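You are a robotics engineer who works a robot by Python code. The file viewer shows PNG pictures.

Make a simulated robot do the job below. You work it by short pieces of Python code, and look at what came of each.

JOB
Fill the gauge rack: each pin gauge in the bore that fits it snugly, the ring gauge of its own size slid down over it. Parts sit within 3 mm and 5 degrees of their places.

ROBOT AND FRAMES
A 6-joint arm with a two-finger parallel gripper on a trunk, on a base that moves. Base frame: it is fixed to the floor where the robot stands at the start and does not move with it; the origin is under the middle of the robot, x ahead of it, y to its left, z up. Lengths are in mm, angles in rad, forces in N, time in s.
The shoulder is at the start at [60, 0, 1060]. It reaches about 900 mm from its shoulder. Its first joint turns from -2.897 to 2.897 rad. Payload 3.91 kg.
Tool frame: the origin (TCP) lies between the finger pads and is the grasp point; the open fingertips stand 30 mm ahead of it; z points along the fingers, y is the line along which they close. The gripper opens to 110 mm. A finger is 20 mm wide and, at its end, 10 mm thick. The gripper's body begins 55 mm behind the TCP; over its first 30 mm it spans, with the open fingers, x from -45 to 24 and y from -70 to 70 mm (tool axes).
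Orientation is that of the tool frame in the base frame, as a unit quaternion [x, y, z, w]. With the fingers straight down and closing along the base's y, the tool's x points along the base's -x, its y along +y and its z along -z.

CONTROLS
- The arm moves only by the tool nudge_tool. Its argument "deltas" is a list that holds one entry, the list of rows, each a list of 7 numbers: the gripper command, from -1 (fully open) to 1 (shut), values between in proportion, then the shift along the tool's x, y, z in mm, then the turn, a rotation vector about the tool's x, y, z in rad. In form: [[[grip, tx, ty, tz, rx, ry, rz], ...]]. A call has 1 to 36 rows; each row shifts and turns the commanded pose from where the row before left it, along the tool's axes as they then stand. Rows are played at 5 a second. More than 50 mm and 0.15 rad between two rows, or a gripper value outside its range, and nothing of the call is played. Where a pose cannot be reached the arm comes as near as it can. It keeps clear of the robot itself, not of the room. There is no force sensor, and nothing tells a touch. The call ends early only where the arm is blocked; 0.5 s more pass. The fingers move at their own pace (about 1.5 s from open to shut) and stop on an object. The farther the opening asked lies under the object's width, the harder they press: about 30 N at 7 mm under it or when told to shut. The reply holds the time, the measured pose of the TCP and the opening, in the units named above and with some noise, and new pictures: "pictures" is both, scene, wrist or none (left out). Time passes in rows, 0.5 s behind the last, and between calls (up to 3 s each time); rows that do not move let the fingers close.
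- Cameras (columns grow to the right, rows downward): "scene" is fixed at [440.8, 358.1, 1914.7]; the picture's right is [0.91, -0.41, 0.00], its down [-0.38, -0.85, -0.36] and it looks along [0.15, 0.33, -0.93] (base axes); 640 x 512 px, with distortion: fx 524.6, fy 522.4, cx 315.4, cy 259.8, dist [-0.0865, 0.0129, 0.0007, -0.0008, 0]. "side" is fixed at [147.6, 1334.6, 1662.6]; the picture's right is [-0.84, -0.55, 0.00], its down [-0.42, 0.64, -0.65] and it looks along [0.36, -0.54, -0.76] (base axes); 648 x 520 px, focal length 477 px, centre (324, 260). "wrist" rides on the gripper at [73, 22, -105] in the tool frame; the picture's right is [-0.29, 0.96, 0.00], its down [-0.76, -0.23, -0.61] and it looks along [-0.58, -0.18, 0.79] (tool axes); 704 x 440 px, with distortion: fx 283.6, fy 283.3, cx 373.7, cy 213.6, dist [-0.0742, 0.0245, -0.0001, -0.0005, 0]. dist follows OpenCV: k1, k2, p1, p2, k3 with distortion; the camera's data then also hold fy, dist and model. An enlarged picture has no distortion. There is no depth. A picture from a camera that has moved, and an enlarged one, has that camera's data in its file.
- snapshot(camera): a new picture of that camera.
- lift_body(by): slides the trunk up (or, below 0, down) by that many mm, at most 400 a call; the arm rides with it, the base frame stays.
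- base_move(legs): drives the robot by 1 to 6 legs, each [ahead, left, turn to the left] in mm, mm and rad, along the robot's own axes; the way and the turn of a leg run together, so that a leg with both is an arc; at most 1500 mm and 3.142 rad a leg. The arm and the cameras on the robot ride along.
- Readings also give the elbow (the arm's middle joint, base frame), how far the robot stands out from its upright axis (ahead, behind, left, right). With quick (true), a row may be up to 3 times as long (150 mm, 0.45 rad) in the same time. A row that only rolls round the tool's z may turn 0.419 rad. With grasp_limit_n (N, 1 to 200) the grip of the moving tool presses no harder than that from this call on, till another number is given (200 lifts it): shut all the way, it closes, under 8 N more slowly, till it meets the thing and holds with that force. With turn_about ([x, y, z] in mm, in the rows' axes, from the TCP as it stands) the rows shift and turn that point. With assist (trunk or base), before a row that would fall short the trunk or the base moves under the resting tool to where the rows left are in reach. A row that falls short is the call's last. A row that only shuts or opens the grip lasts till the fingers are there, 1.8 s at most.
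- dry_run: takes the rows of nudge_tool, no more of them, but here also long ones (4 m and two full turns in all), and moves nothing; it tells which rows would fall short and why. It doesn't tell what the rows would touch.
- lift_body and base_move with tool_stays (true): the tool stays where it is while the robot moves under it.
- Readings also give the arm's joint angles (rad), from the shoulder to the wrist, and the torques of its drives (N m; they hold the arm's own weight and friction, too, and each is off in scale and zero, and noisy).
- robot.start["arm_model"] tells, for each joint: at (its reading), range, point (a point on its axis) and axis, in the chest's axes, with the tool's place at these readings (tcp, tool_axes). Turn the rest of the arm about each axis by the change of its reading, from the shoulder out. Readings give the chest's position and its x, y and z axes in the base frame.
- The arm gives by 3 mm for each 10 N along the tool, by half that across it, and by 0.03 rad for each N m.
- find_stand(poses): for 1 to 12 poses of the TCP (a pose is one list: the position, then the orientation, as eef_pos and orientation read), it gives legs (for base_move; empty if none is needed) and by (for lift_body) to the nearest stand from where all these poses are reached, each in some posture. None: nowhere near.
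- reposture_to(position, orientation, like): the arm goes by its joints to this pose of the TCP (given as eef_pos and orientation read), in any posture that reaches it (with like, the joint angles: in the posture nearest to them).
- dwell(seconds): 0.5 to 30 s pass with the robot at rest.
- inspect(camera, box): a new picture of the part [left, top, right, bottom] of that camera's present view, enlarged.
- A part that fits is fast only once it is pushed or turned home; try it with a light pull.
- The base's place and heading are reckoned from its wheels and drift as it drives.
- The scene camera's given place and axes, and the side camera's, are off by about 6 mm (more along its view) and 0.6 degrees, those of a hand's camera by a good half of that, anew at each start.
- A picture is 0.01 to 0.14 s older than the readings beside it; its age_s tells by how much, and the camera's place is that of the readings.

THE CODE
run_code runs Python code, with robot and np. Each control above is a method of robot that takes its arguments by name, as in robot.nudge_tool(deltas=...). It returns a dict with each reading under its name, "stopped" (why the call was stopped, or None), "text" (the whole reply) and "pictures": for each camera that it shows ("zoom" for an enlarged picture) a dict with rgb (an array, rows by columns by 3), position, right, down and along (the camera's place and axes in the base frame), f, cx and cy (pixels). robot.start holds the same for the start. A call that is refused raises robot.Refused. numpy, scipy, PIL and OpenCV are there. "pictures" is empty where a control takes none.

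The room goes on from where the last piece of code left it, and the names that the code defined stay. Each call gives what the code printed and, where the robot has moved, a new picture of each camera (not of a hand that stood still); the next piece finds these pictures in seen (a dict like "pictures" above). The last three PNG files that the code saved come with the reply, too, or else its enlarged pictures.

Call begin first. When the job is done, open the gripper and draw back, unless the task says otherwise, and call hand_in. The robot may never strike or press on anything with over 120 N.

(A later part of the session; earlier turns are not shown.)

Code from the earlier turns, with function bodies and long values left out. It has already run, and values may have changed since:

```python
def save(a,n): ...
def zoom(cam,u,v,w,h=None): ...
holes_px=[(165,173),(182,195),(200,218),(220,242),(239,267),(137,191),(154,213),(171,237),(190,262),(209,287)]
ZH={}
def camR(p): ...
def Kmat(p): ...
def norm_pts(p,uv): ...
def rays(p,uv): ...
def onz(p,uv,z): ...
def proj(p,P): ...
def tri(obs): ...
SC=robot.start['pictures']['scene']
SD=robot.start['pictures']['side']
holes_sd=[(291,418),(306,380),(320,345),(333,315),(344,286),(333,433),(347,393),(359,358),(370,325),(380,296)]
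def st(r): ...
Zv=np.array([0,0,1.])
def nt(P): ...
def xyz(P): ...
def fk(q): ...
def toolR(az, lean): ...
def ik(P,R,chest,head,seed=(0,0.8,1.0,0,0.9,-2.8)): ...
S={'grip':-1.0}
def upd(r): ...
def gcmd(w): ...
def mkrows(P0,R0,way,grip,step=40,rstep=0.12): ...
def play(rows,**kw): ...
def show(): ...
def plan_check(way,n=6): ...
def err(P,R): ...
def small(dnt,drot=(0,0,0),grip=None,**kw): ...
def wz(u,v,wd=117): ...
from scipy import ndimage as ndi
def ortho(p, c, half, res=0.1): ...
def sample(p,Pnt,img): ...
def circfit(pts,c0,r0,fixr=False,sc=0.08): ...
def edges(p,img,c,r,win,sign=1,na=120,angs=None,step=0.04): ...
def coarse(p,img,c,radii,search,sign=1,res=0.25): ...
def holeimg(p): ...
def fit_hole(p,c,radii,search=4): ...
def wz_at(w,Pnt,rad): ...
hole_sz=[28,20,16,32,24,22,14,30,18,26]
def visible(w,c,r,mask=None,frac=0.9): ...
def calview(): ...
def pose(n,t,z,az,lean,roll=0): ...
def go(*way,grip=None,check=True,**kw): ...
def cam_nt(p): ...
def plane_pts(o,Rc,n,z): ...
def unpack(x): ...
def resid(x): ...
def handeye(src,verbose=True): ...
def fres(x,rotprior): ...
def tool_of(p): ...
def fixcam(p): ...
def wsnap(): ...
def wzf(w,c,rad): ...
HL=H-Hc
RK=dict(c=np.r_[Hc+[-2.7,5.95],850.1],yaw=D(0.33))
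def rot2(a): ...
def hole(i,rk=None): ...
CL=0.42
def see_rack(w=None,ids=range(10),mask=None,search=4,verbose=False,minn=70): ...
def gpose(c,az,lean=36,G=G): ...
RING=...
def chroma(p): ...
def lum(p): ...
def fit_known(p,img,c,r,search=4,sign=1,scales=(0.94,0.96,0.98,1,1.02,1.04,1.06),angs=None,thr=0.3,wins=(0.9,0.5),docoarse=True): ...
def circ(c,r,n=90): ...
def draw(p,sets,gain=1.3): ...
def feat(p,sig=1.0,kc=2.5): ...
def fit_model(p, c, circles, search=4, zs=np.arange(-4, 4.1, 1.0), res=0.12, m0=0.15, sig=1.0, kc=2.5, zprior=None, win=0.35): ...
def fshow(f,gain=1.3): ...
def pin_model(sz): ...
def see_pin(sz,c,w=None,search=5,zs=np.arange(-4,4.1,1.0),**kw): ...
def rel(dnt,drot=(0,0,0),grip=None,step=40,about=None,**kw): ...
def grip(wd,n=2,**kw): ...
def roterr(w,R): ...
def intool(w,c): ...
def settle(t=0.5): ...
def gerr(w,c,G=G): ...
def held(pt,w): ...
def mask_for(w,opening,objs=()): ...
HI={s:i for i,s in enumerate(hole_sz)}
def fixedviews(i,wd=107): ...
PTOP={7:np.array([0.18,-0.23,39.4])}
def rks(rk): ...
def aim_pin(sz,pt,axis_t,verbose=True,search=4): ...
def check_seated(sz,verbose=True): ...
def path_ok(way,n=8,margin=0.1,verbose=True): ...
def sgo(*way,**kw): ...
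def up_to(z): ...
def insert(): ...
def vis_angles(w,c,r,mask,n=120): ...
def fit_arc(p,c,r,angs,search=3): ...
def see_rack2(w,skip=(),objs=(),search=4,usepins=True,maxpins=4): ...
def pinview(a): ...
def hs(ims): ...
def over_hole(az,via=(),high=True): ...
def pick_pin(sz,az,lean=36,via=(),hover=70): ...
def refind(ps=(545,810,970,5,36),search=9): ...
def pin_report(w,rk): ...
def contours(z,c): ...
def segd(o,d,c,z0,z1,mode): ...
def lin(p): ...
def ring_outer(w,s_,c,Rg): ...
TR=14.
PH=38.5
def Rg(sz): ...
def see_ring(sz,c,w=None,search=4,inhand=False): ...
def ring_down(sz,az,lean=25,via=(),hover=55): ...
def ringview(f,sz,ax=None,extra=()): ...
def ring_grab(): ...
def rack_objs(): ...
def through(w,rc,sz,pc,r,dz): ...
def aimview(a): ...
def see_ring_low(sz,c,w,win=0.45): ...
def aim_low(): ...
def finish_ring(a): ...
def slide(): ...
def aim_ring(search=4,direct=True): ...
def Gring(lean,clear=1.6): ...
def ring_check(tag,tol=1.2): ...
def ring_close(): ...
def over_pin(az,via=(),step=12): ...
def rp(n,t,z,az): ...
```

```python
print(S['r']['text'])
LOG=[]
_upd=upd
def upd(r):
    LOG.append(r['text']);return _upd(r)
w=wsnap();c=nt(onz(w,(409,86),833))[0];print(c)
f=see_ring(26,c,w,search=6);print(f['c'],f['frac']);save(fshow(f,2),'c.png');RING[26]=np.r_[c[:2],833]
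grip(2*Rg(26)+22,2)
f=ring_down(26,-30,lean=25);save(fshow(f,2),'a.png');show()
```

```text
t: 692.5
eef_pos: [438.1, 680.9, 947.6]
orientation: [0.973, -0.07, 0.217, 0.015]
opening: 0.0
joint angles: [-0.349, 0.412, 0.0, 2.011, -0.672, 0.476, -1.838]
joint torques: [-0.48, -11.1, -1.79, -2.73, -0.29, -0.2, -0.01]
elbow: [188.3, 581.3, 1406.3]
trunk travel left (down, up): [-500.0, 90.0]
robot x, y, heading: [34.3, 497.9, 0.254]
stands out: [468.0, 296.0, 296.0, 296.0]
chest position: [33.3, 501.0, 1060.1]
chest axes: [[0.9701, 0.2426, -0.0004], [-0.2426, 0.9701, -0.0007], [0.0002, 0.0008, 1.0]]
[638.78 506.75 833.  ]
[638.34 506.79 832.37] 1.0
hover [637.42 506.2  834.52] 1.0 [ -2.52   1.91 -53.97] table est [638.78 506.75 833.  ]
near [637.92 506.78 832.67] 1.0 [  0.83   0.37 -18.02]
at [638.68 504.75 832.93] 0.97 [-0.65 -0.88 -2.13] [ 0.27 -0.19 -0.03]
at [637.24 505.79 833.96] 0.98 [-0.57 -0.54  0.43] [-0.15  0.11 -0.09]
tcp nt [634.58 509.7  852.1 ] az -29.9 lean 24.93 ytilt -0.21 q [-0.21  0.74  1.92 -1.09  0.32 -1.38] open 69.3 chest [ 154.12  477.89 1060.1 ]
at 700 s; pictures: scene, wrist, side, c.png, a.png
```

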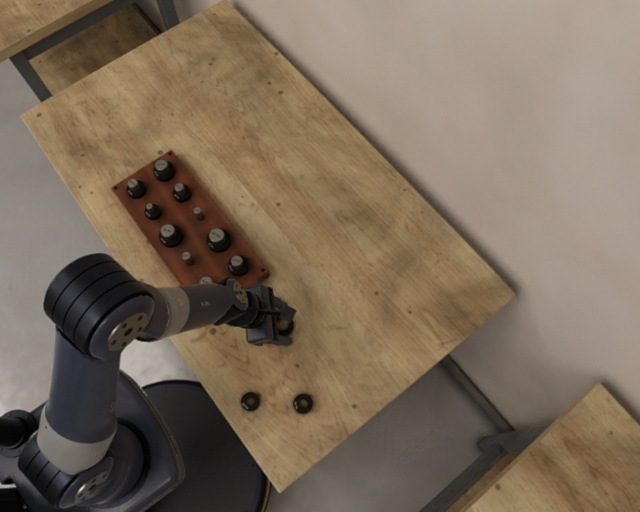

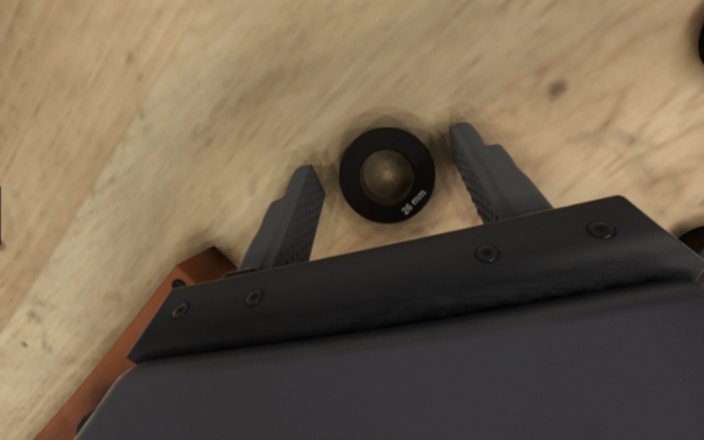

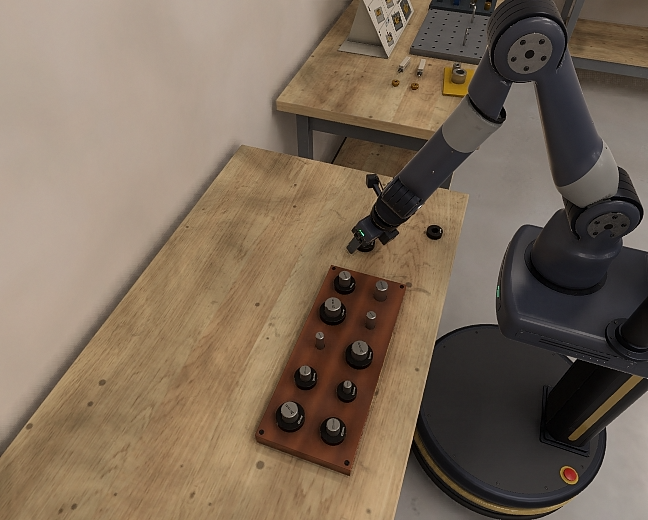

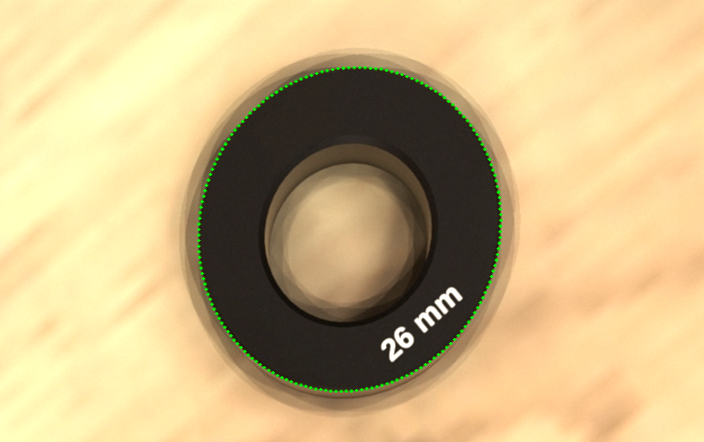

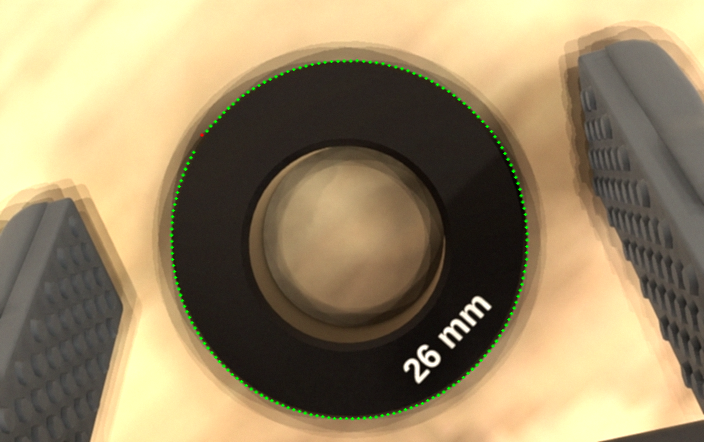

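```python
def ring_close():
    sz,f=S['sz'],S['f'];p0=intool(f['p'],f['c'])
    grip(2*Rg(sz)+5);settle();w=wsnap();axis_t=w['Rt'].T@Zv*[1,0,1];axis_t/=np.linalg.norm(axis_t)
    grip(None,3);S.update(pt=p0,axis_t=axis_t);ring_check('gripped',2)
    rel([0,0,8],step=4);ring_check('8 up')
ring_close()
over_pin(-5,via=[rp(625,535,850,-28),rp(600,560,926,-22)],step=15)
```

```text
gripped [-2.43 -0.07 19.82] 0.93 opening 46.5
8 up [-2.44 -0.04 19.84] 1.0 opening 46.5
carried [-2.48 -0.06 19.92] 1.0 opening 46.5
carried [-2.55 -0.06 20.06] 1.0 opening 46.5
carried [-2.45 -0.06 19.86] 1.0 opening 46.5
 pt [-2.43 -0.05 19.85] 1.0 rack [596.99 815.41 850.38] 0.56 h[] p[4, 3, 7, 2, 6] rms 0.099 | e [  2.57   1.42 -17.79] direct [-0.12  0.53 -0.89] [95, 74] tilt [ 0.18 -0.17]
   direct e [  2.45   1.95 -18.23]
 pt [-2.43 -0.03 19.91] 1.0 rack [596.18 815.03 851.69] 0.54 h[] p[8, 4, 3, 7, 2] rms 0.061 | e [ 0.13 -0.15 -2.82] direct [-0.04  0.44 -1.17] [132, 75] tilt [-0.16  0.12]
   direct e [ 0.09  0.3  -3.41]
at 711 s; pictures: scene, wrist, side, a.png
```

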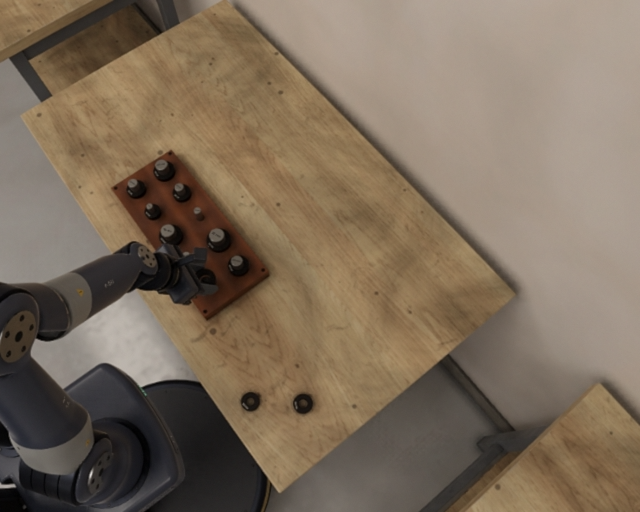

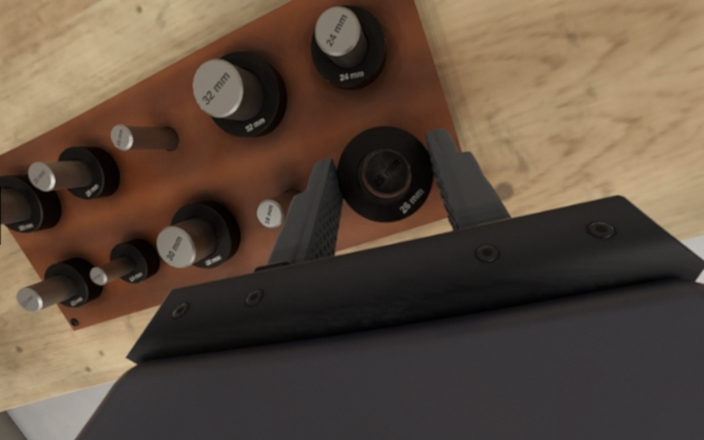

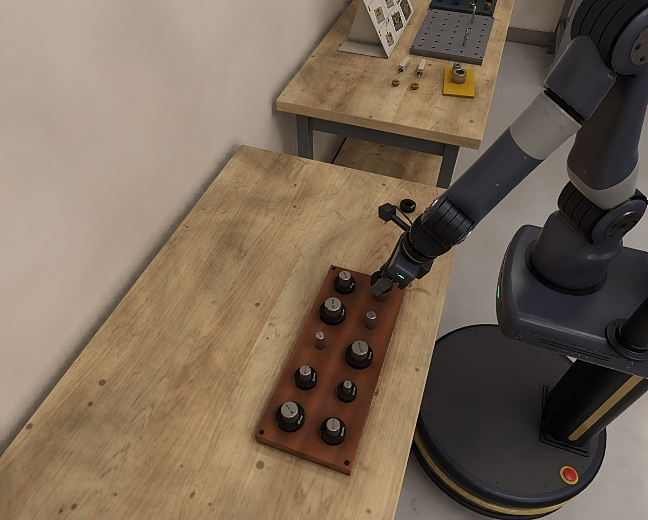

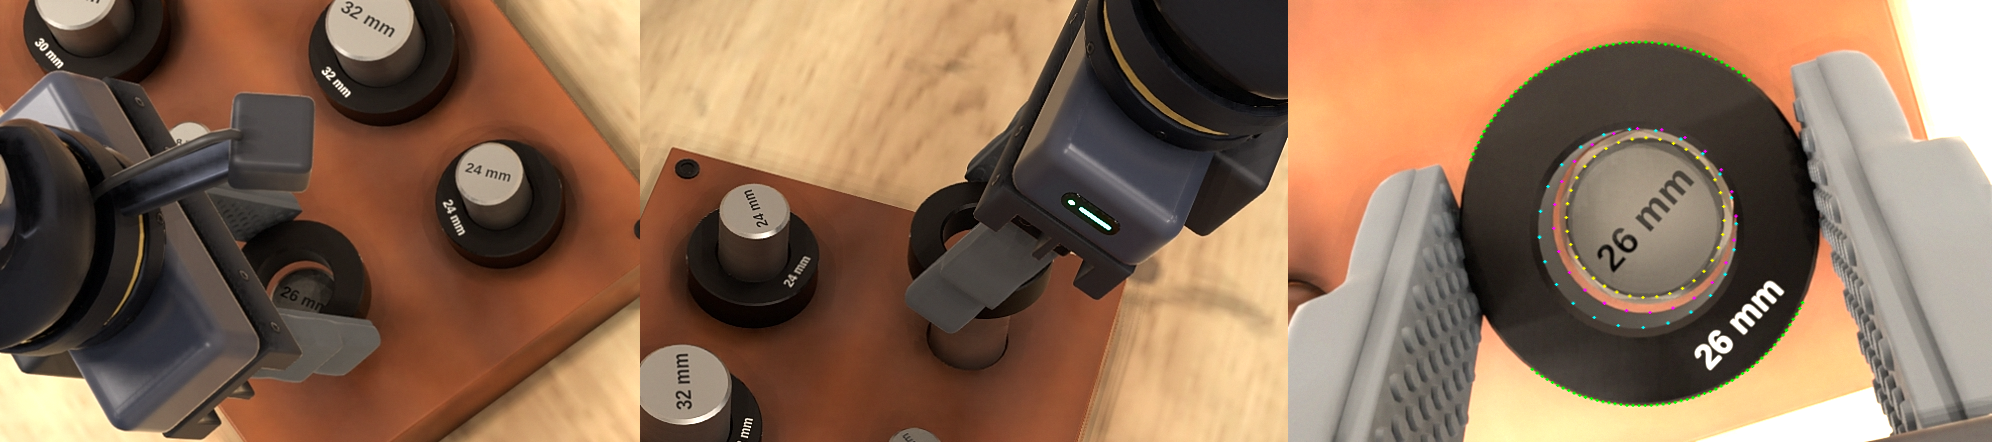

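```python
slide()
sgo(up_to(1000),pose(660,680,1000,-10,30))
r=upd(robot.base_move(legs=[[-120,-25,0]]));print(r['stopped']);settle(2);show()
w,rk=refind((555,760,970,0,34),search=8)
save(w['rgb'],'a.png')
```

```text
pt [-2.42 -0.03 19.87] 1.0 rack [595.86 815.13 850.32] 0.63 h[] p[8, 3, 7, 2, 6] rms 0.095 | e [ 0.08 -0.23  5.34] direct [0.11 0.25 0.  ] [150, 67] tilt [-0.08  0.11]
   direct e [0.19 0.02 5.34]
 pt [-2.41 -0.02 19.85] 1.0 rack [596.28 814.57 850.49] 0.43 h[] p[8, 3, 7, 2, 6] rms 0.090 | e [-0.45  0.26 11.16] direct None None tilt [0.04 0.13]
 pt [-2.5  -0.04 20.1 ] 1.0 pin [559.61 661.9  889.53] [150, 144] | e [ 0.1  0.  22.8] tilt [-0.11  0.11] tau [ -0.18 -12.54  -1.3   -0.24   0.53]
 pt [-2.45 -0.03 20.01] 0.75 pin [558.84 662.48 889.44] [147, 138] | e [ 0.16  0.02 35.53] tilt [-0.11  0.17] tau [ -0.57 -13.91  -1.88  -0.25   0.1 ]
 pt [-2.43 -0.04 19.97] 0.78 pin [559.3  662.47 888.63] [147, 142] | e [-0.14  0.1  37.81] tilt [-0.15  0.11] tau [ -0.04 -13.77  -1.94  -0.28   0.44]
ring 26 top under pin top by [-0.12  0.06 25.06] 1.0 [148, 134]
None
tcp nt [537.11 655.39 998.7 ] az -10.0 lean 30.05 ytilt 0.01 q [-0.56  0.5   1.67 -0.59  0.65 -1.98] open 55.6 chest [  32.22  454.56 1060.1 ]
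rack [597.06 817.12 850.78] 0.67 h[] p[8, 7, 3, 2] rms 0.064
rack [597.07 817.12 850.76] 0.66 h[] p[8, 7, 3, 2] rms 0.064
at 730 s; pictures: scene, wrist, side, b.png, a.png
```

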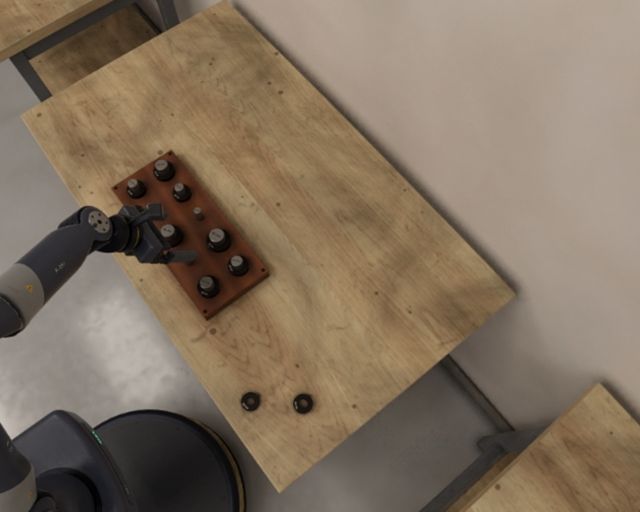

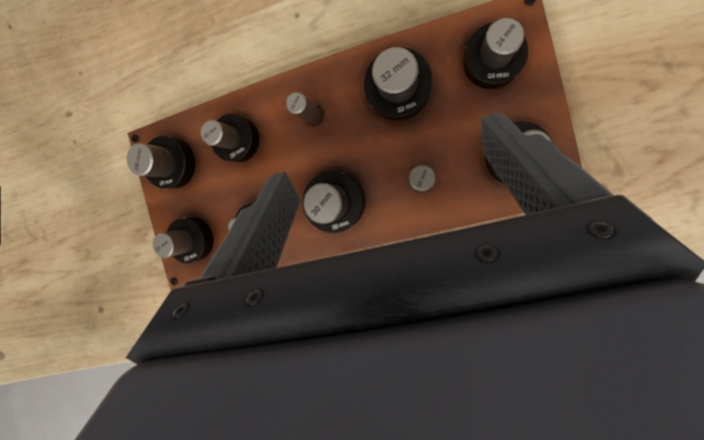

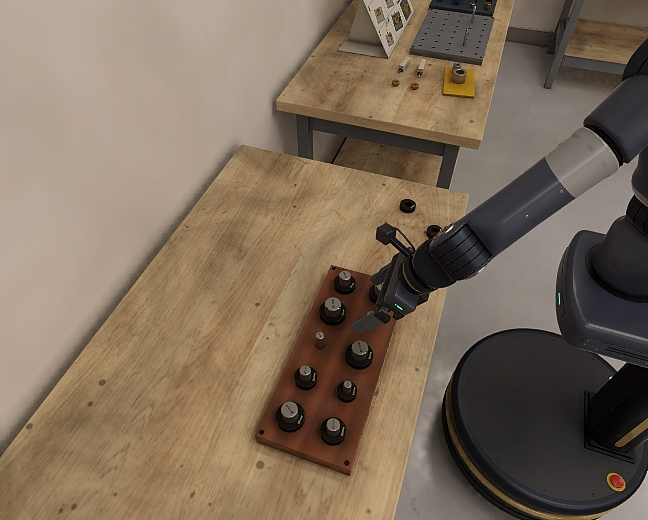

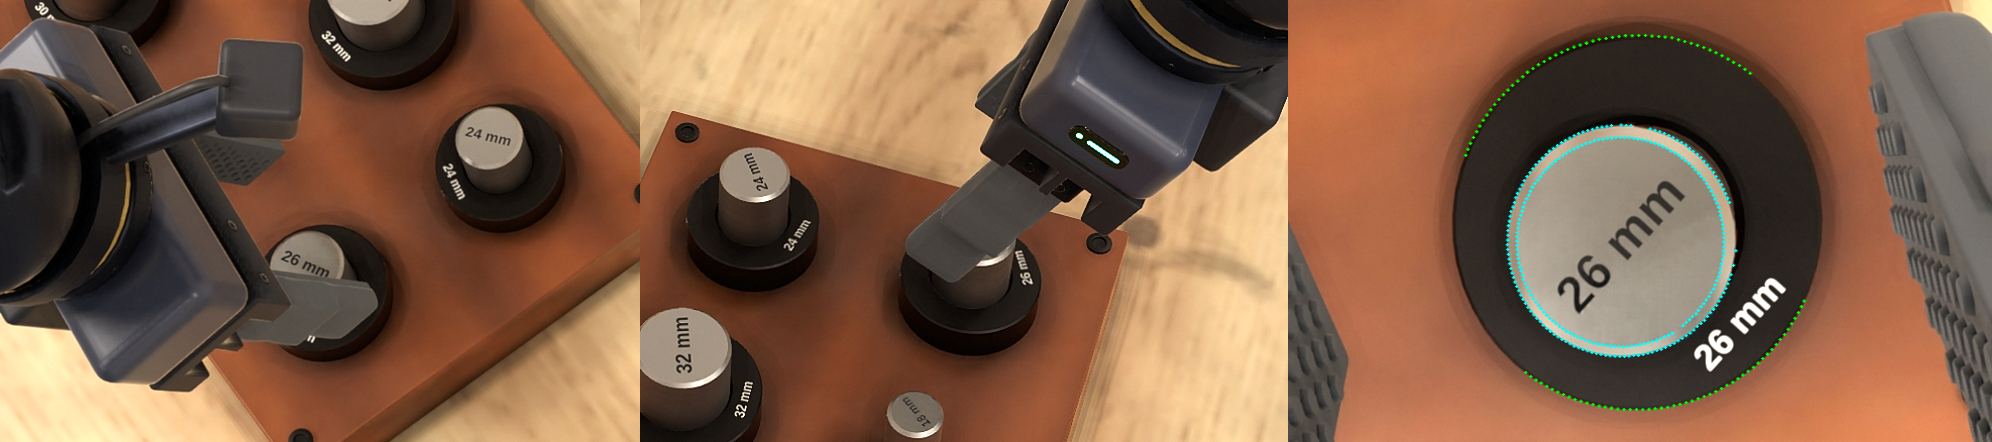

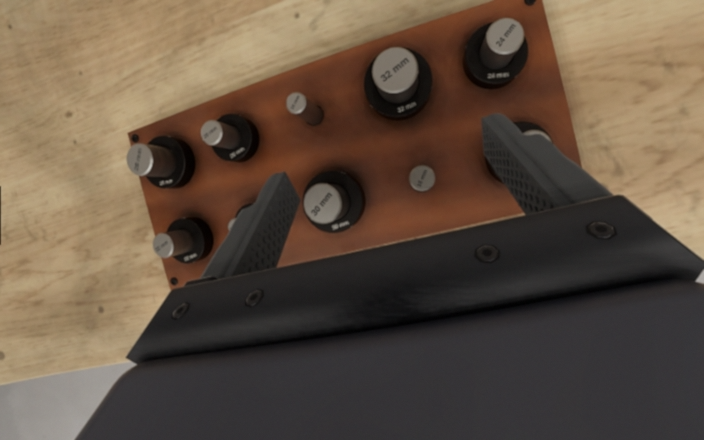

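```python
f=ring_down(18,-42,lean=27)
ring_close()
over_pin(-2,via=[rp(605,520,845,-25),rp(600,555,924,-20)],step=18)
```

```text
hover [572.3  348.71 832.98] 1.0 [  1.21  -0.94 -54.09] table est [571.57 349.33 839.  ]
near [572.85 348.49 833.07] 1.0 [ -0.15   0.56 -18.19]
at [571.79 348.53 833.22] 1.0 [-0.51  0.73 -3.52] [0.06 0.25 0.19]
at [572.51 349.01 832.71] 1.0 [ 0.19 -0.3  -0.28] [-0.21 -0.26  0.15]
gripped [-2.24 -0.06 20.26] 1.0 opening 39.1
8 up [-2.27 -0.09 20.3 ] 1.0 opening 39.1
carried [-2.26 -0.1  20.29] 1.0 opening 39.1
carried [-2.38 -0.06 20.55] 1.0 opening 38.8
carried [-2.27 -0.02 20.39] 1.0 opening 38.8
 pt [-2.26 -0.04 20.37] 1.0 rack [597.85 816.48 850.67] 0.62 h[] p[9, 7, 3, 2, 6] rms 0.061 | e [  1.97  -0.4  -18.17] direct [-0.02  0.04 -0.  ] [87, 73] tilt [-0.53  0.2 ]
   direct e [  1.95  -0.36 -18.17]
 pt [-2.25 -0.04 20.29] 1.0 rack [597.09 816.29 850.66] 0.58 h[] p[9, 7, 2, 6, 1] rms 0.077 | e [ 0.59 -0.28 -5.21] direct [-0.07  0.24 -0.71] [106, 73] tilt [-0.04 -0.01]
   direct e [ 0.52 -0.04 -5.57]
at 751 s; pictures: scene, wrist, side, a.png
```

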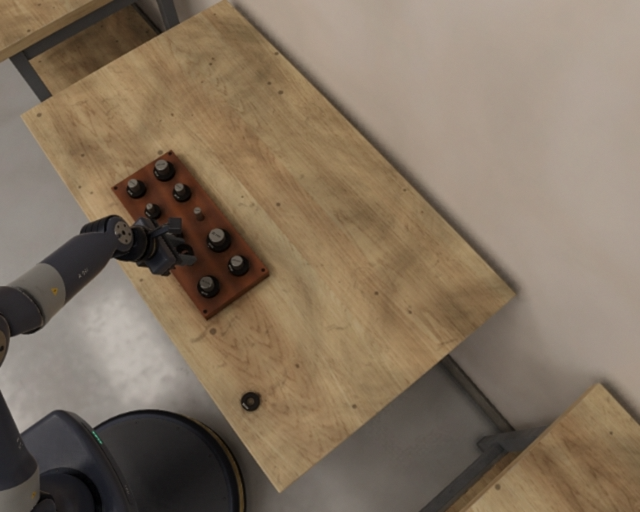

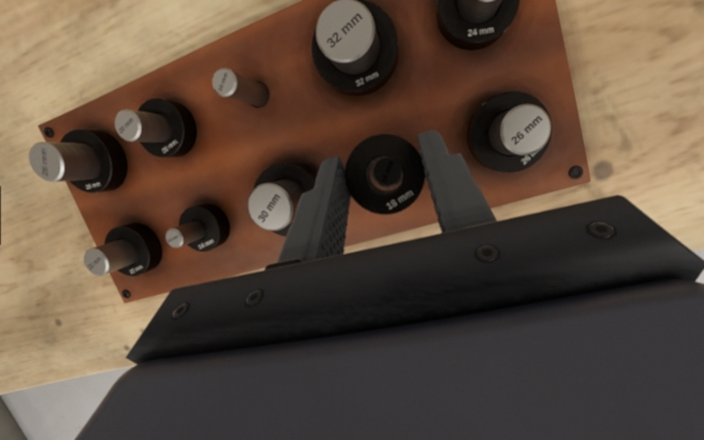

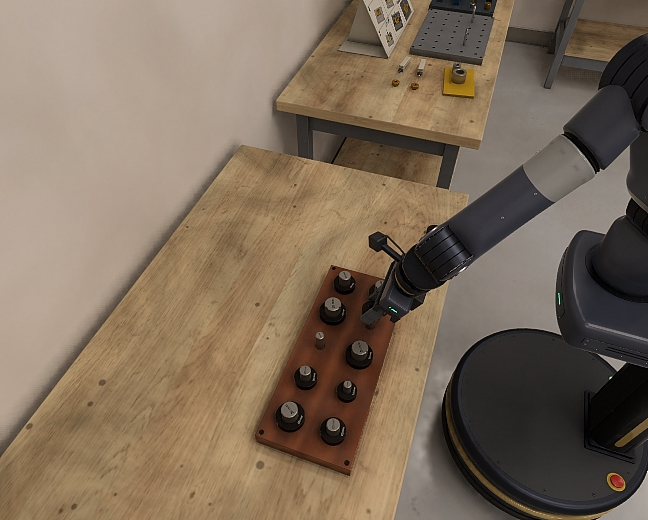

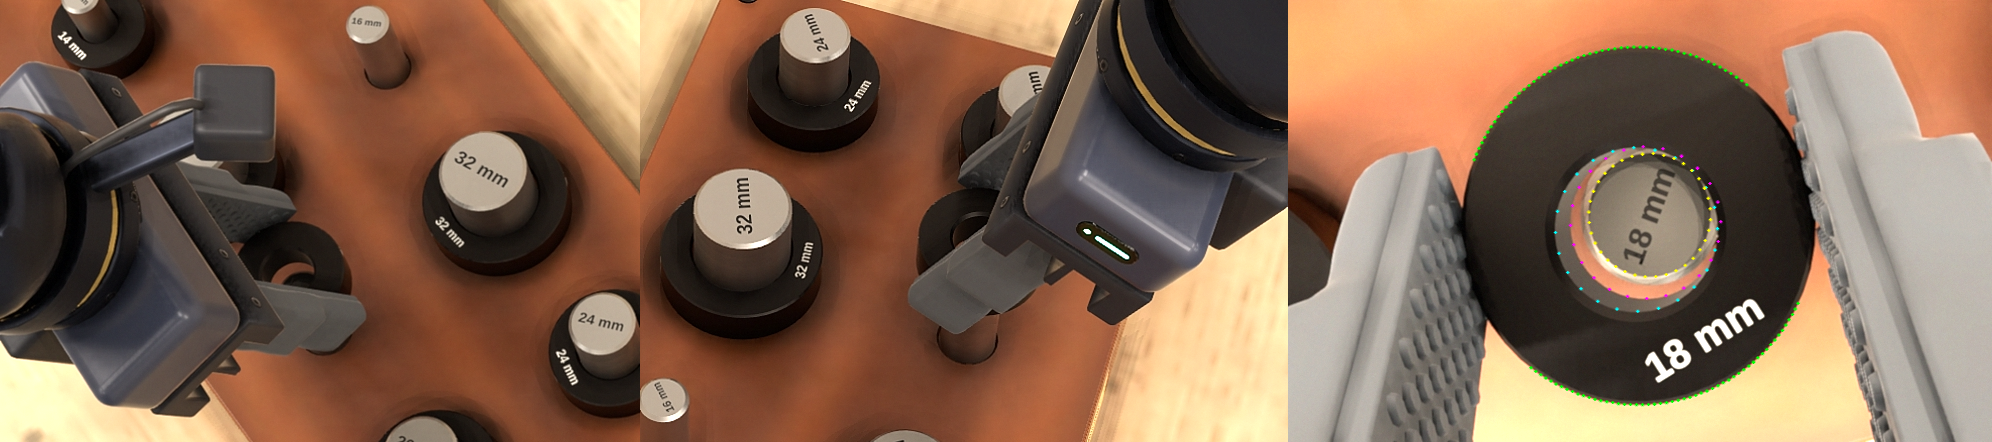

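```python
slide()
f=ring_down(16,-40,lean=27)
ring_close()
over_pin(0,via=[rp(620,520,845,-25),rp(625,555,924,-20)],step=18)
```

```text
pt [-2.24 -0.04 20.27] 1.0 rack [597.42 816.41 850.68] 0.58 h[] p[7, 9, 2, 6, 1] rms 0.077 | e [-0.08 -0.81  5.35] direct [0.09 0.47 0.02] [50, 74] tilt [-0.03 -0.08]
 pt [-2.23 -0.03 20.24] 1.0 rack [596.59 816.33 849.94] 0.61 h[] p[7, 9, 2, 6, 1] rms 0.080 | e [-0.29 -1.   11.59] direct None None tilt [ 0.01 -0.04]
 pt [-2.3  -0.03 20.43] 0.96 pin [558.86 740.56 890.5 ] [145, 131] | e [ 0.17  0.17 24.36] tilt [-0.06  0.06] tau [ -0.81 -19.69  -3.68  -0.33  -0.47]
 pt [-2.25 -0.04 20.32] 0.62 pin [559.57 740.24 890.04] [150, 141] | e [ 0.1   0.04 35.23] tilt [ 0.1  -0.06] tau [ -0.7  -19.14  -3.4   -0.29  -0.41]
 pt [-2.25 -0.04 20.32] 0.75 pin [558.07 739.69 890.24] [150, 142] | e [-0.08 -0.36 38.66] tilt [-0.06 -0.03] tau [ -0.56 -19.01  -3.34  -0.28  -0.39]
ring 18 top under pin top by [-0.16 -0.29 25.46] 1.0 [142, 126]
hover [490.36 416.73 832.88] 1.0 [  0.46   0.95 -53.33] table est [490.42 417.92 839.  ]
near [490.47 417.29 832.46] 0.99 [  0.74   0.32 -16.55]
at [490.38 417.44 835.05] 0.97 [ 0.49 -0.92 -2.67] [ 0.01 -0.02  0.42]
at [491.33 417.32 833.11] 0.97 [-0.19  0.23 -0.39] [ 0.05 -0.12  0.23]
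gripped [-2.46 -0.01 20.13] 0.95 opening 36.7
8 up [-2.49 -0.03 20.17] 1.0 opening 36.7
carried [-2.47 -0.05 20.18] 1.0 opening 36.7
carried [-2.6  -0.04 20.44] 1.0 opening 36.7
carried [-2.47 -0.03 20.24] 1.0 opening 36.7
 pt [-2.47 -0.03 20.23] 1.0 rack [596.77 815.97 849.22] 0.63 h[] p[3, 1, 4, 0] rms 0.098 | e [ -0.3   -0.65 -17.2 ] direct [-0.05  0.17 -0.  ] [93, 74] tilt [-0.09  0.04]
   direct e [ -0.35  -0.48 -17.2 ]
 pt [-2.46 -0.02 20.22] 1.0 rack [597.24 816.31 849.23] 0.68 h[] p[3, 1, 0] rms 0.091 | e [-0.    0.42 -5.75] direct [-0.09  0.11 -0.01] [139, 74] tilt [-0.03  0.18]
   direct e [-0.09  0.53 -5.76]
at 782 s; pictures: scene, wrist, side, b.png, a.png
```

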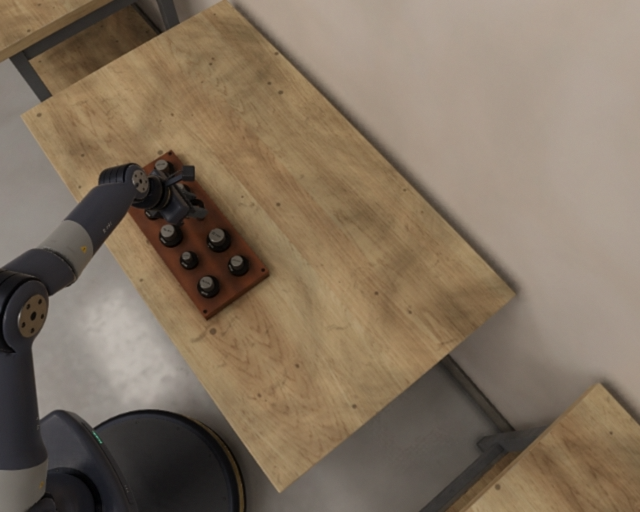

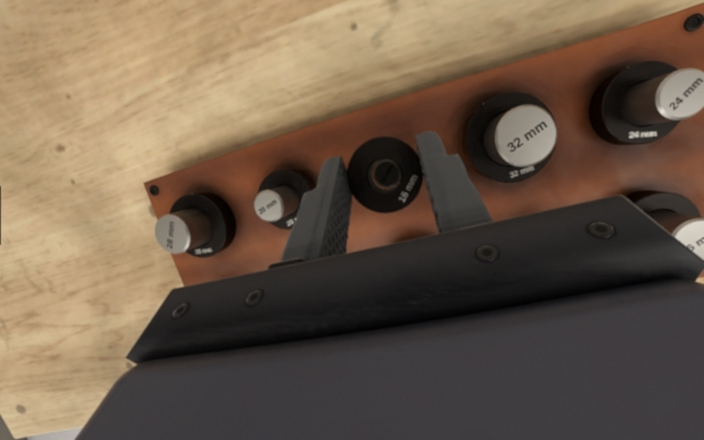

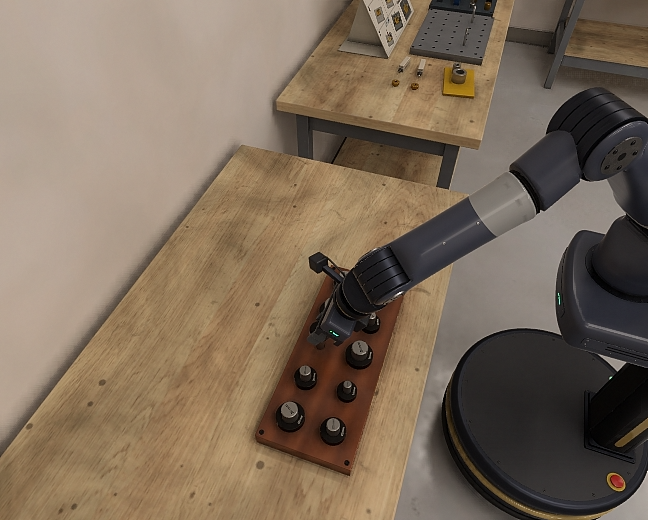

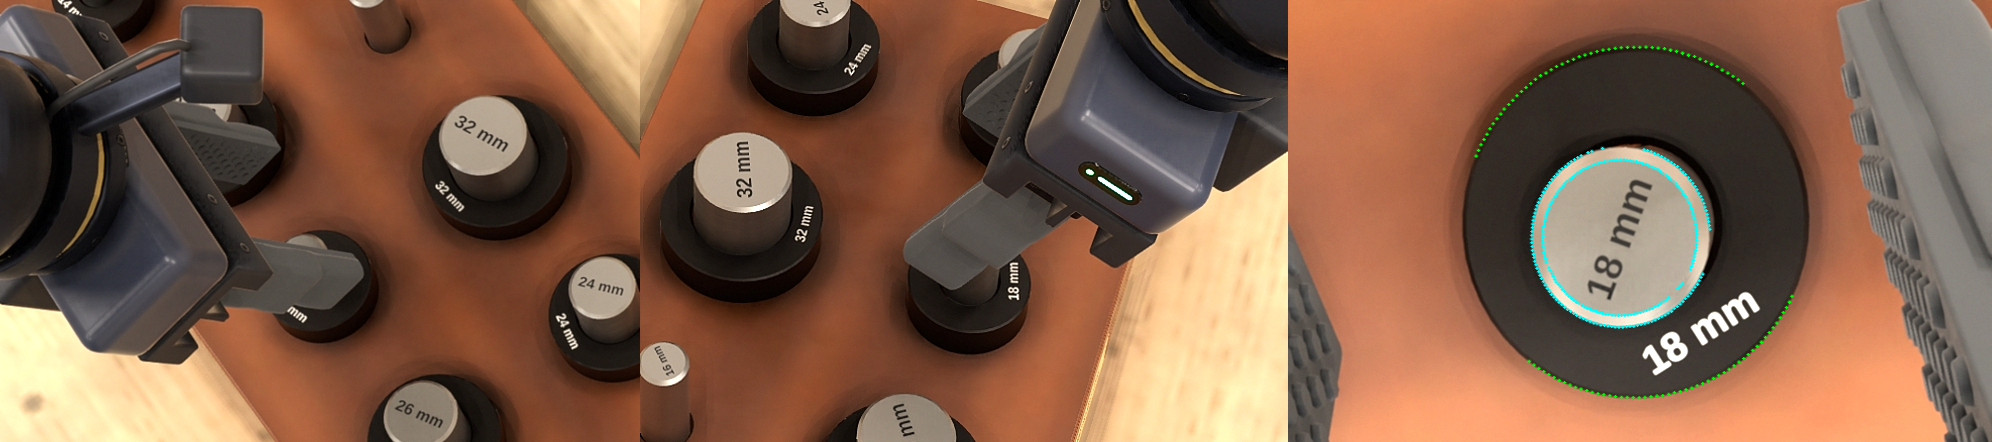

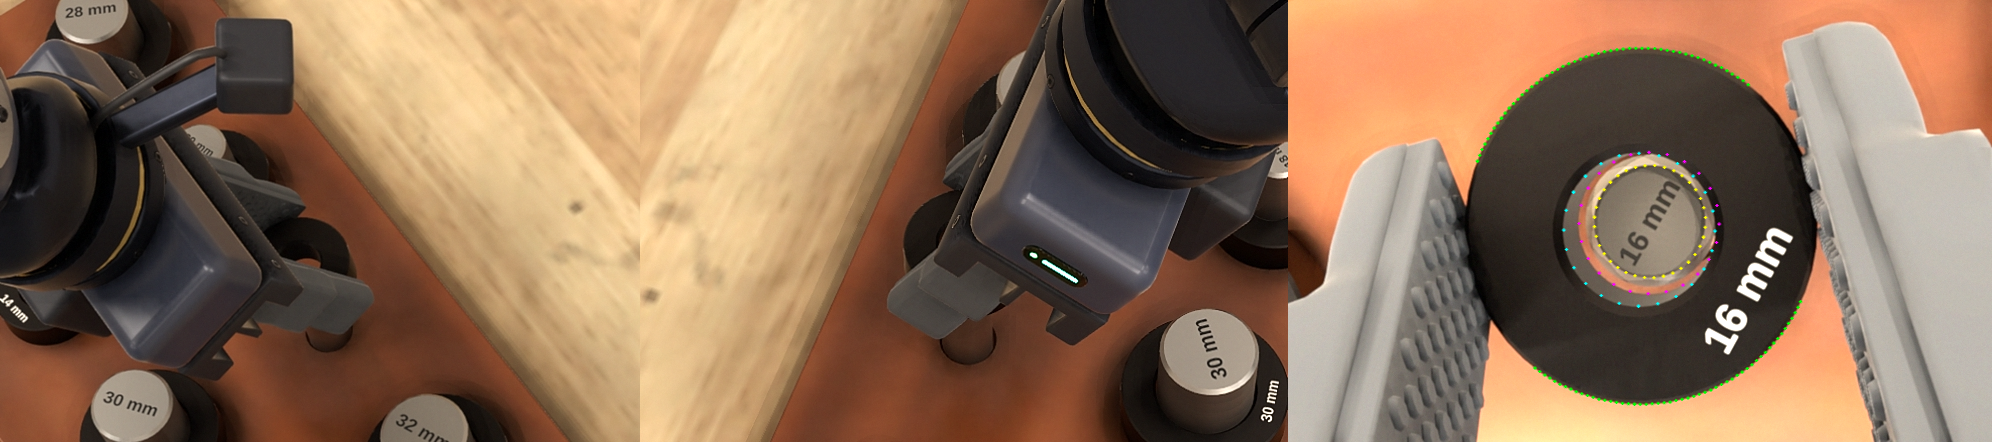

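```python
slide()
sgo(up_to(1020));grip(110,3)
sgo(pose(470,520,1080,-20,15));settle(3);show()
tiles=[]
for i in range(10):
    z0=ZH[i];c=nt(onz(SC,holes_px[i],845))[0];r=(hole_sz[i]+CL)/2
    fh=fit_hole(z0,c,r*np.array([0.97,1,1.03]),search=4);h=fh['c'];o=nt(z0['position'])
    z=zoom('scene',holes_px[i][0],holes_px[i][1],80);sz=hole_sz[i]
    def height(cc):
        v=cc-o;s=((h-o)[:2]@v[:2])/(v[:2]@v[:2]);p=o+s*v;return p[2]-h[2]-0.8,np.linalg.norm((p-h)[:2])
    g=fit_model(z,h+[0,0,39.3],pin_model(sz),search=3,zs=np.array([0.]),zprior=(h[2]+39.3,5),m0=0.08)
    v=(h-o)[:2];a0=np.arctan2(v[1],v[0]);img=np.log(ndi.gaussian_filter(z['rgb'][...,0].astype(np.float32),1.0)+5)
    an=a0+np.r_[np.linspace(0.75,1.5,25),-np.linspace(0.75,1.5,25)];cr=h+[0,0,14.3]
    pts,s_,_=edges(z,img,cr,Rg(sz),1.5,1,angs=an);cc,_,rs=circfit(pts,cr,Rg(sz),fixr=True)
    hp,hr=height(g['c']),height(np.r_[cc,cr[2]])
    print(sz,'bore %.1f'%(2*fh['r']),'pin top %.1f (side %.1f)'%hp,'ring top %.1f (side %.1f)'%(hr[0]+0.5,hr[1]))
    tiles.append(np.clip(z['rgb'][256-170:256+130,320-150:320+150]*1.6,0,255))
save(np.vstack([np.hstack(tiles[:5]),np.hstack(tiles[5:])]),'a.png')
save(zoom('side',330,360,270)['rgb'],'c.png')
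```

```text
pt [-2.45 -0.02 20.2 ] 1.0 rack [597.11 815.18 849.36] 0.71 h[] p[3, 1, 0] rms 0.088 | e [-0.76 -0.28  5.18] direct [0.64 0.07 1.23] [96, 54] tilt [-0.15  0.19]
   direct e [-0.12 -0.2   5.79]
 pt [-2.43 -0.02 20.18] 1.0 rack [597.   816.14 851.15] 0.75 h[] p[3, 1, 0] rms 0.084 | e [-0.73  0.28 10.85] direct None None tilt [-0.21  0.17]
 pt [-2.5  -0.02 20.32] 0.81 pin [636.15 816.24 890.7 ] [150, 132] | e [ 0.51  0.1  24.6 ] tilt [0.01 0.17] tau [ -0.37 -23.3   -4.62  -0.43  -0.68]
 pt [-2.32  0.01 20.06] 0.58 pin [636.83 816.59 890.65] [150, 141] | e [ 0.76  0.31 35.5 ] tilt [-0.03  0.27] tau [ -0.38 -23.03  -4.62  -0.4   -0.71]
 pt [-1.76  0.12 19.33] 0.62 pin [636.61 817.76 889.55] [146, 139] | e [ 0.76  0.26 38.67] tilt [-0.04  0.2 ] tau [ -0.44 -23.1   -4.53  -0.41  -0.64]
ring 16 top under pin top by [ 0.18  0.44 21.99] 0.56 [150, 124]
tcp nt [ 469.22  521.56 1079.9 ] az -19.8 lean 15.07 ytilt -0.18 q [-0.26  0.17  1.76 -0.17  1.   -2.46] open 110.0 chest [  31.54  453.08 1059.3 ]
28 bore 28.1 pin top 38.3 (side 0.4) ring top 13.1 (side 0.5)
20 bore 20.2 pin top 38.5 (side 0.4) ring top 13.0 (side 0.4)
16 bore 16.1 pin top 39.7 (side 1.0) ring top 13.8 (side 0.3)
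32 bore 32.2 pin top 38.4 (side 0.2) ring top 13.2 (side 0.4)
24 bore 24.2 pin top 38.1 (side 0.0) ring top 12.2 (side 0.0)
22 bore 22.1 pin top 38.1 (side 0.2) ring top 12.8 (side 0.1)
14 bore 14.2 pin top 38.6 (side 0.2) ring top 13.9 (side 0.3)
30 bore 30.2 pin top 38.1 (side 0.1) ring top 12.7 (side 0.3)
18 bore 18.2 pin top 39.2 (side 0.1) ring top 14.6 (side 0.1)
26 bore 26.2 pin top 38.0 (side 0.0) ring top 12.3 (side 0.1)
at 801 s; pictures: scene, wrist, side, b.png, a.png, c.png
```

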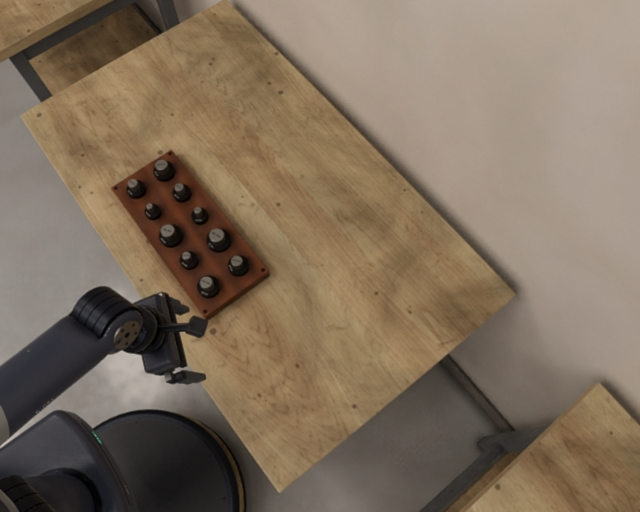

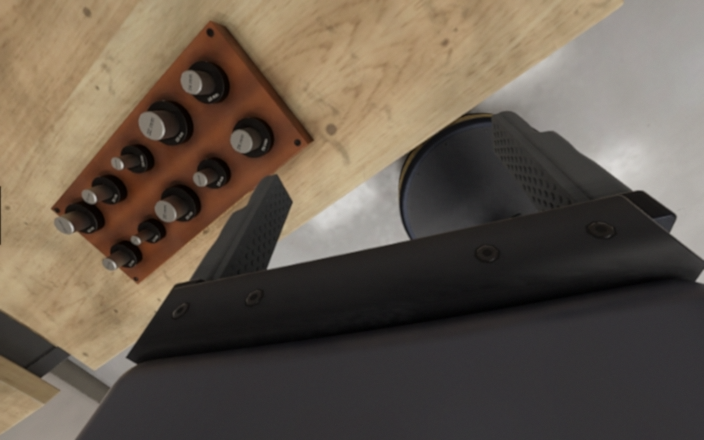

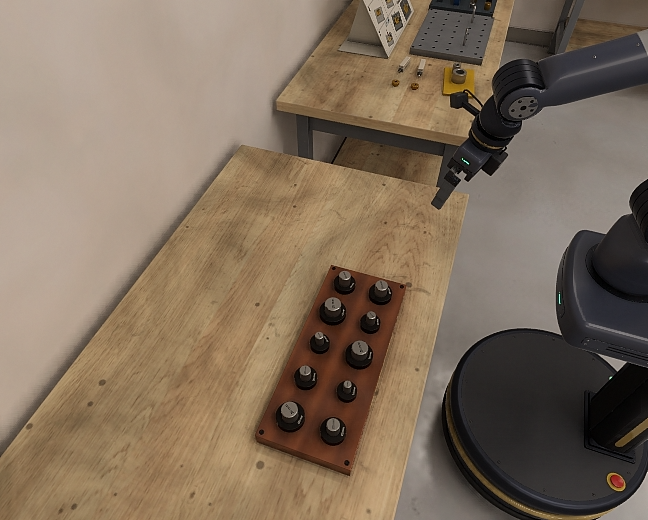

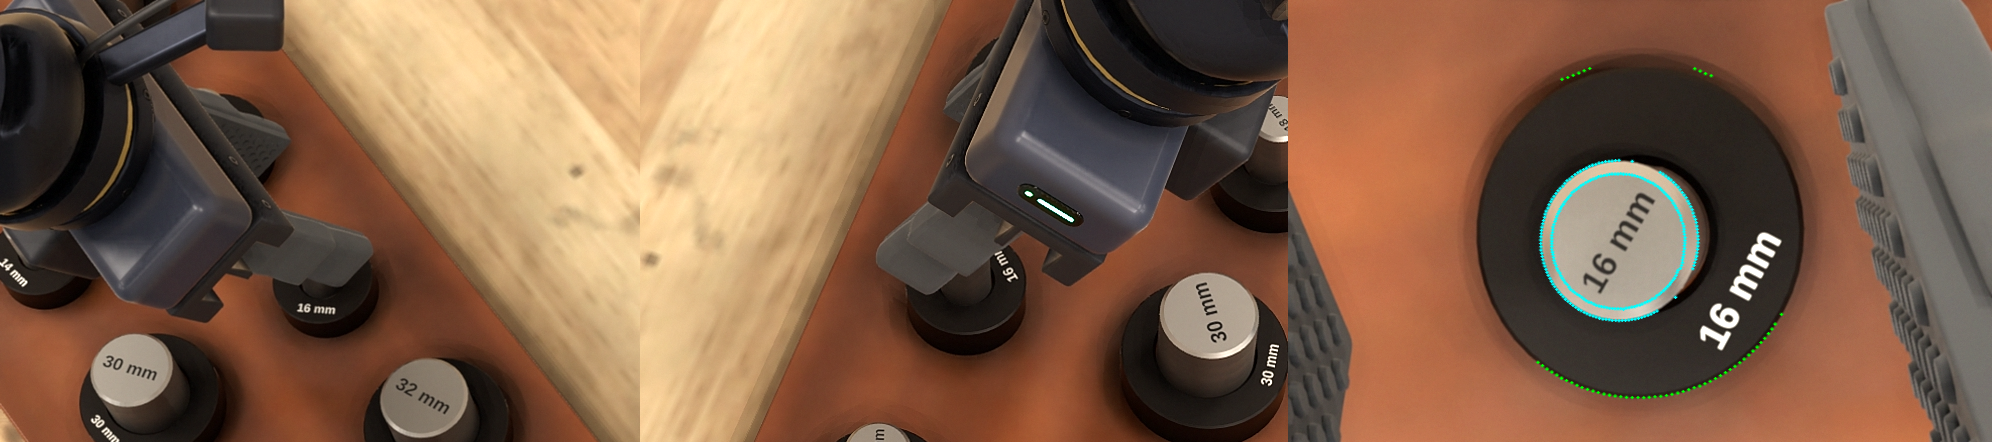

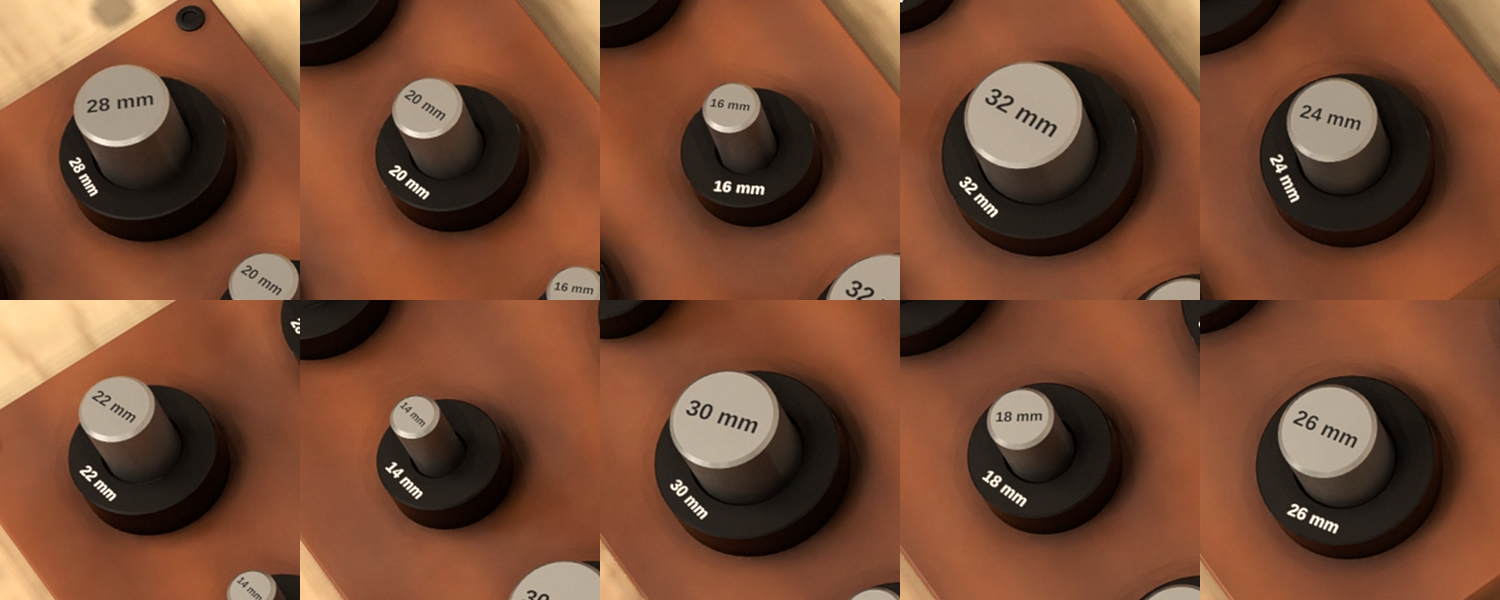

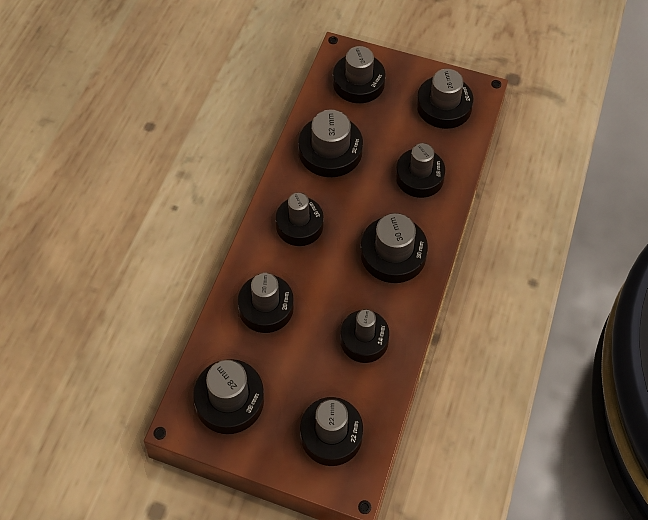

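```python
T=[];Rr=[]
for i in range(10):
    sz=hole_sz[i];h=nt(tri([(SC,holes_px[i]),(SD,holes_sd[i])])[0]);ob=[];orr=[]
    for cam,C in (('scene',SC),('side',SD)):
        uv=proj(C,xyz(h+[0,0,20]))[0];z=zoom(cam,uv[0],uv[1],80);o=nt(z['position'])
        g=fit_model(z,h+[0,0,39],pin_model(sz),search=5,zs=np.array([0.]),zprior=(h[2]+39,5),m0=0.08);ob.append((z,proj(z,xyz(g['c']))[0]))
        v=(h-o)[:2];a0=np.arctan2(v[1],v[0]);img=np.log(ndi.gaussian_filter(z['rgb'][...,0].astype(np.float32),1.0)+5)
        cr=g['c']-[0,0,25];an=a0+np.r_[np.linspace(0.75,1.5,25),-np.linspace(0.75,1.5,25)]
        pts,s_,_=edges(z,img,cr,Rg(sz),1.5,1,angs=an);cc,_,rs=circfit(pts,cr,Rg(sz),fixr=True);orr.append((z,proj(z,xyz(np.r_[cc,cr[2]]))[0]))
    T.append(nt(tri(ob)[0]));Rr.append(nt(tri(orr)[0]))
A_=np.c_[HL,np.ones(10)]
for nm,X in (('pins',np.array(T)),('rings',np.array(Rr))):
    res=X-A_@np.linalg.lstsq(A_,X,rcond=None)[0];print(nm)
    for i in range(10): print('  ',hole_sz[i],res[i])
print((np.array(T)-np.array(Rr))[:,2])
save(seen['scene']['rgb'],'end.png');print(S['r']['text'])
```

```text
pins
   28 [-0.5   0.12  0.06]
   20 [ 0.05 -0.22 -0.17]
   16 [0.87 0.48 0.25]
   32 [-0.06 -0.19 -0.16]
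   24 [-0.37 -0.19  0.02]
   22 [ 0.23 -0.26  0.13]
   14 [-0.28  0.2  -0.26]
   30 [-0.02 -0.27  0.09]
   18 [0.11 0.38 0.  ]
   26 [-0.04 -0.05  0.04]
rings
   28 [-0.44  0.2  -0.05]
   20 [ 0.41 -0.21  0.03]
   16 [0.21 0.27 0.04]
   32 [ 0.15 -0.13  0.26]
   24 [-0.33 -0.13 -0.29]
   22 [ 0.12 -0.25 -0.18]
   14 [-0.3   0.29 -0.07]
   30 [ 0.16 -0.55  0.3 ]
   18 [0.06 0.67 0.12]
   26 [-0.04 -0.15 -0.16]
[25.02 24.8  25.29 24.74 25.55 25.19 24.78 24.84 25.02 25.41]
t: 801.3
eef_pos: [328.7, 619.8, 1079.9]
orientation: [0.99, -0.05, 0.131, 0.005]
opening: 110.0
joint angles: [-0.255, 0.173, 0.0, 1.756, -0.173, 0.998, -2.463]
joint torques: [-0.49, -9.22, -1.7, -4.49, -0.25, -0.33, -0.03]
elbow: [6.2, 476.5, 1424.0]
trunk travel left (down, up): [-500.0, 90.0]
robot x, y, heading: [-77.7, 445.6, 0.244]
stands out: [491.0, 296.0, 296.0, 296.0]
chest position: [-79.3, 447.2, 1059.3]
chest axes: [[0.9699, 0.2436, -0.0003], [-0.2436, 0.9699, -0.0006], [0.0001, 0.0007, 1.0]]
at 801 s; pictures: end.png
```

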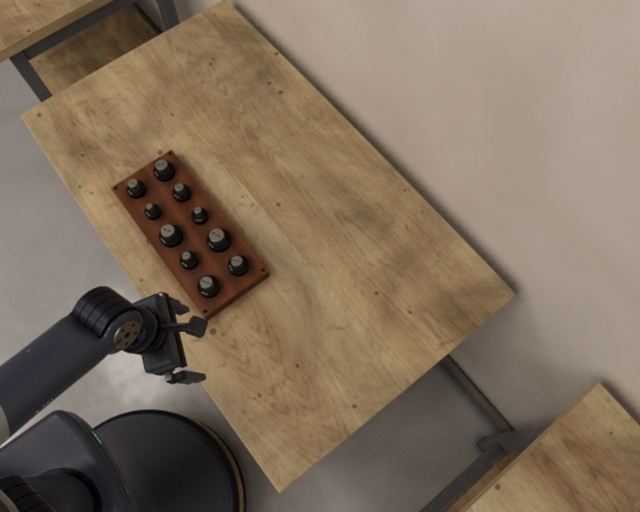

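Request:
hand_in()

```text
Handed in.
```

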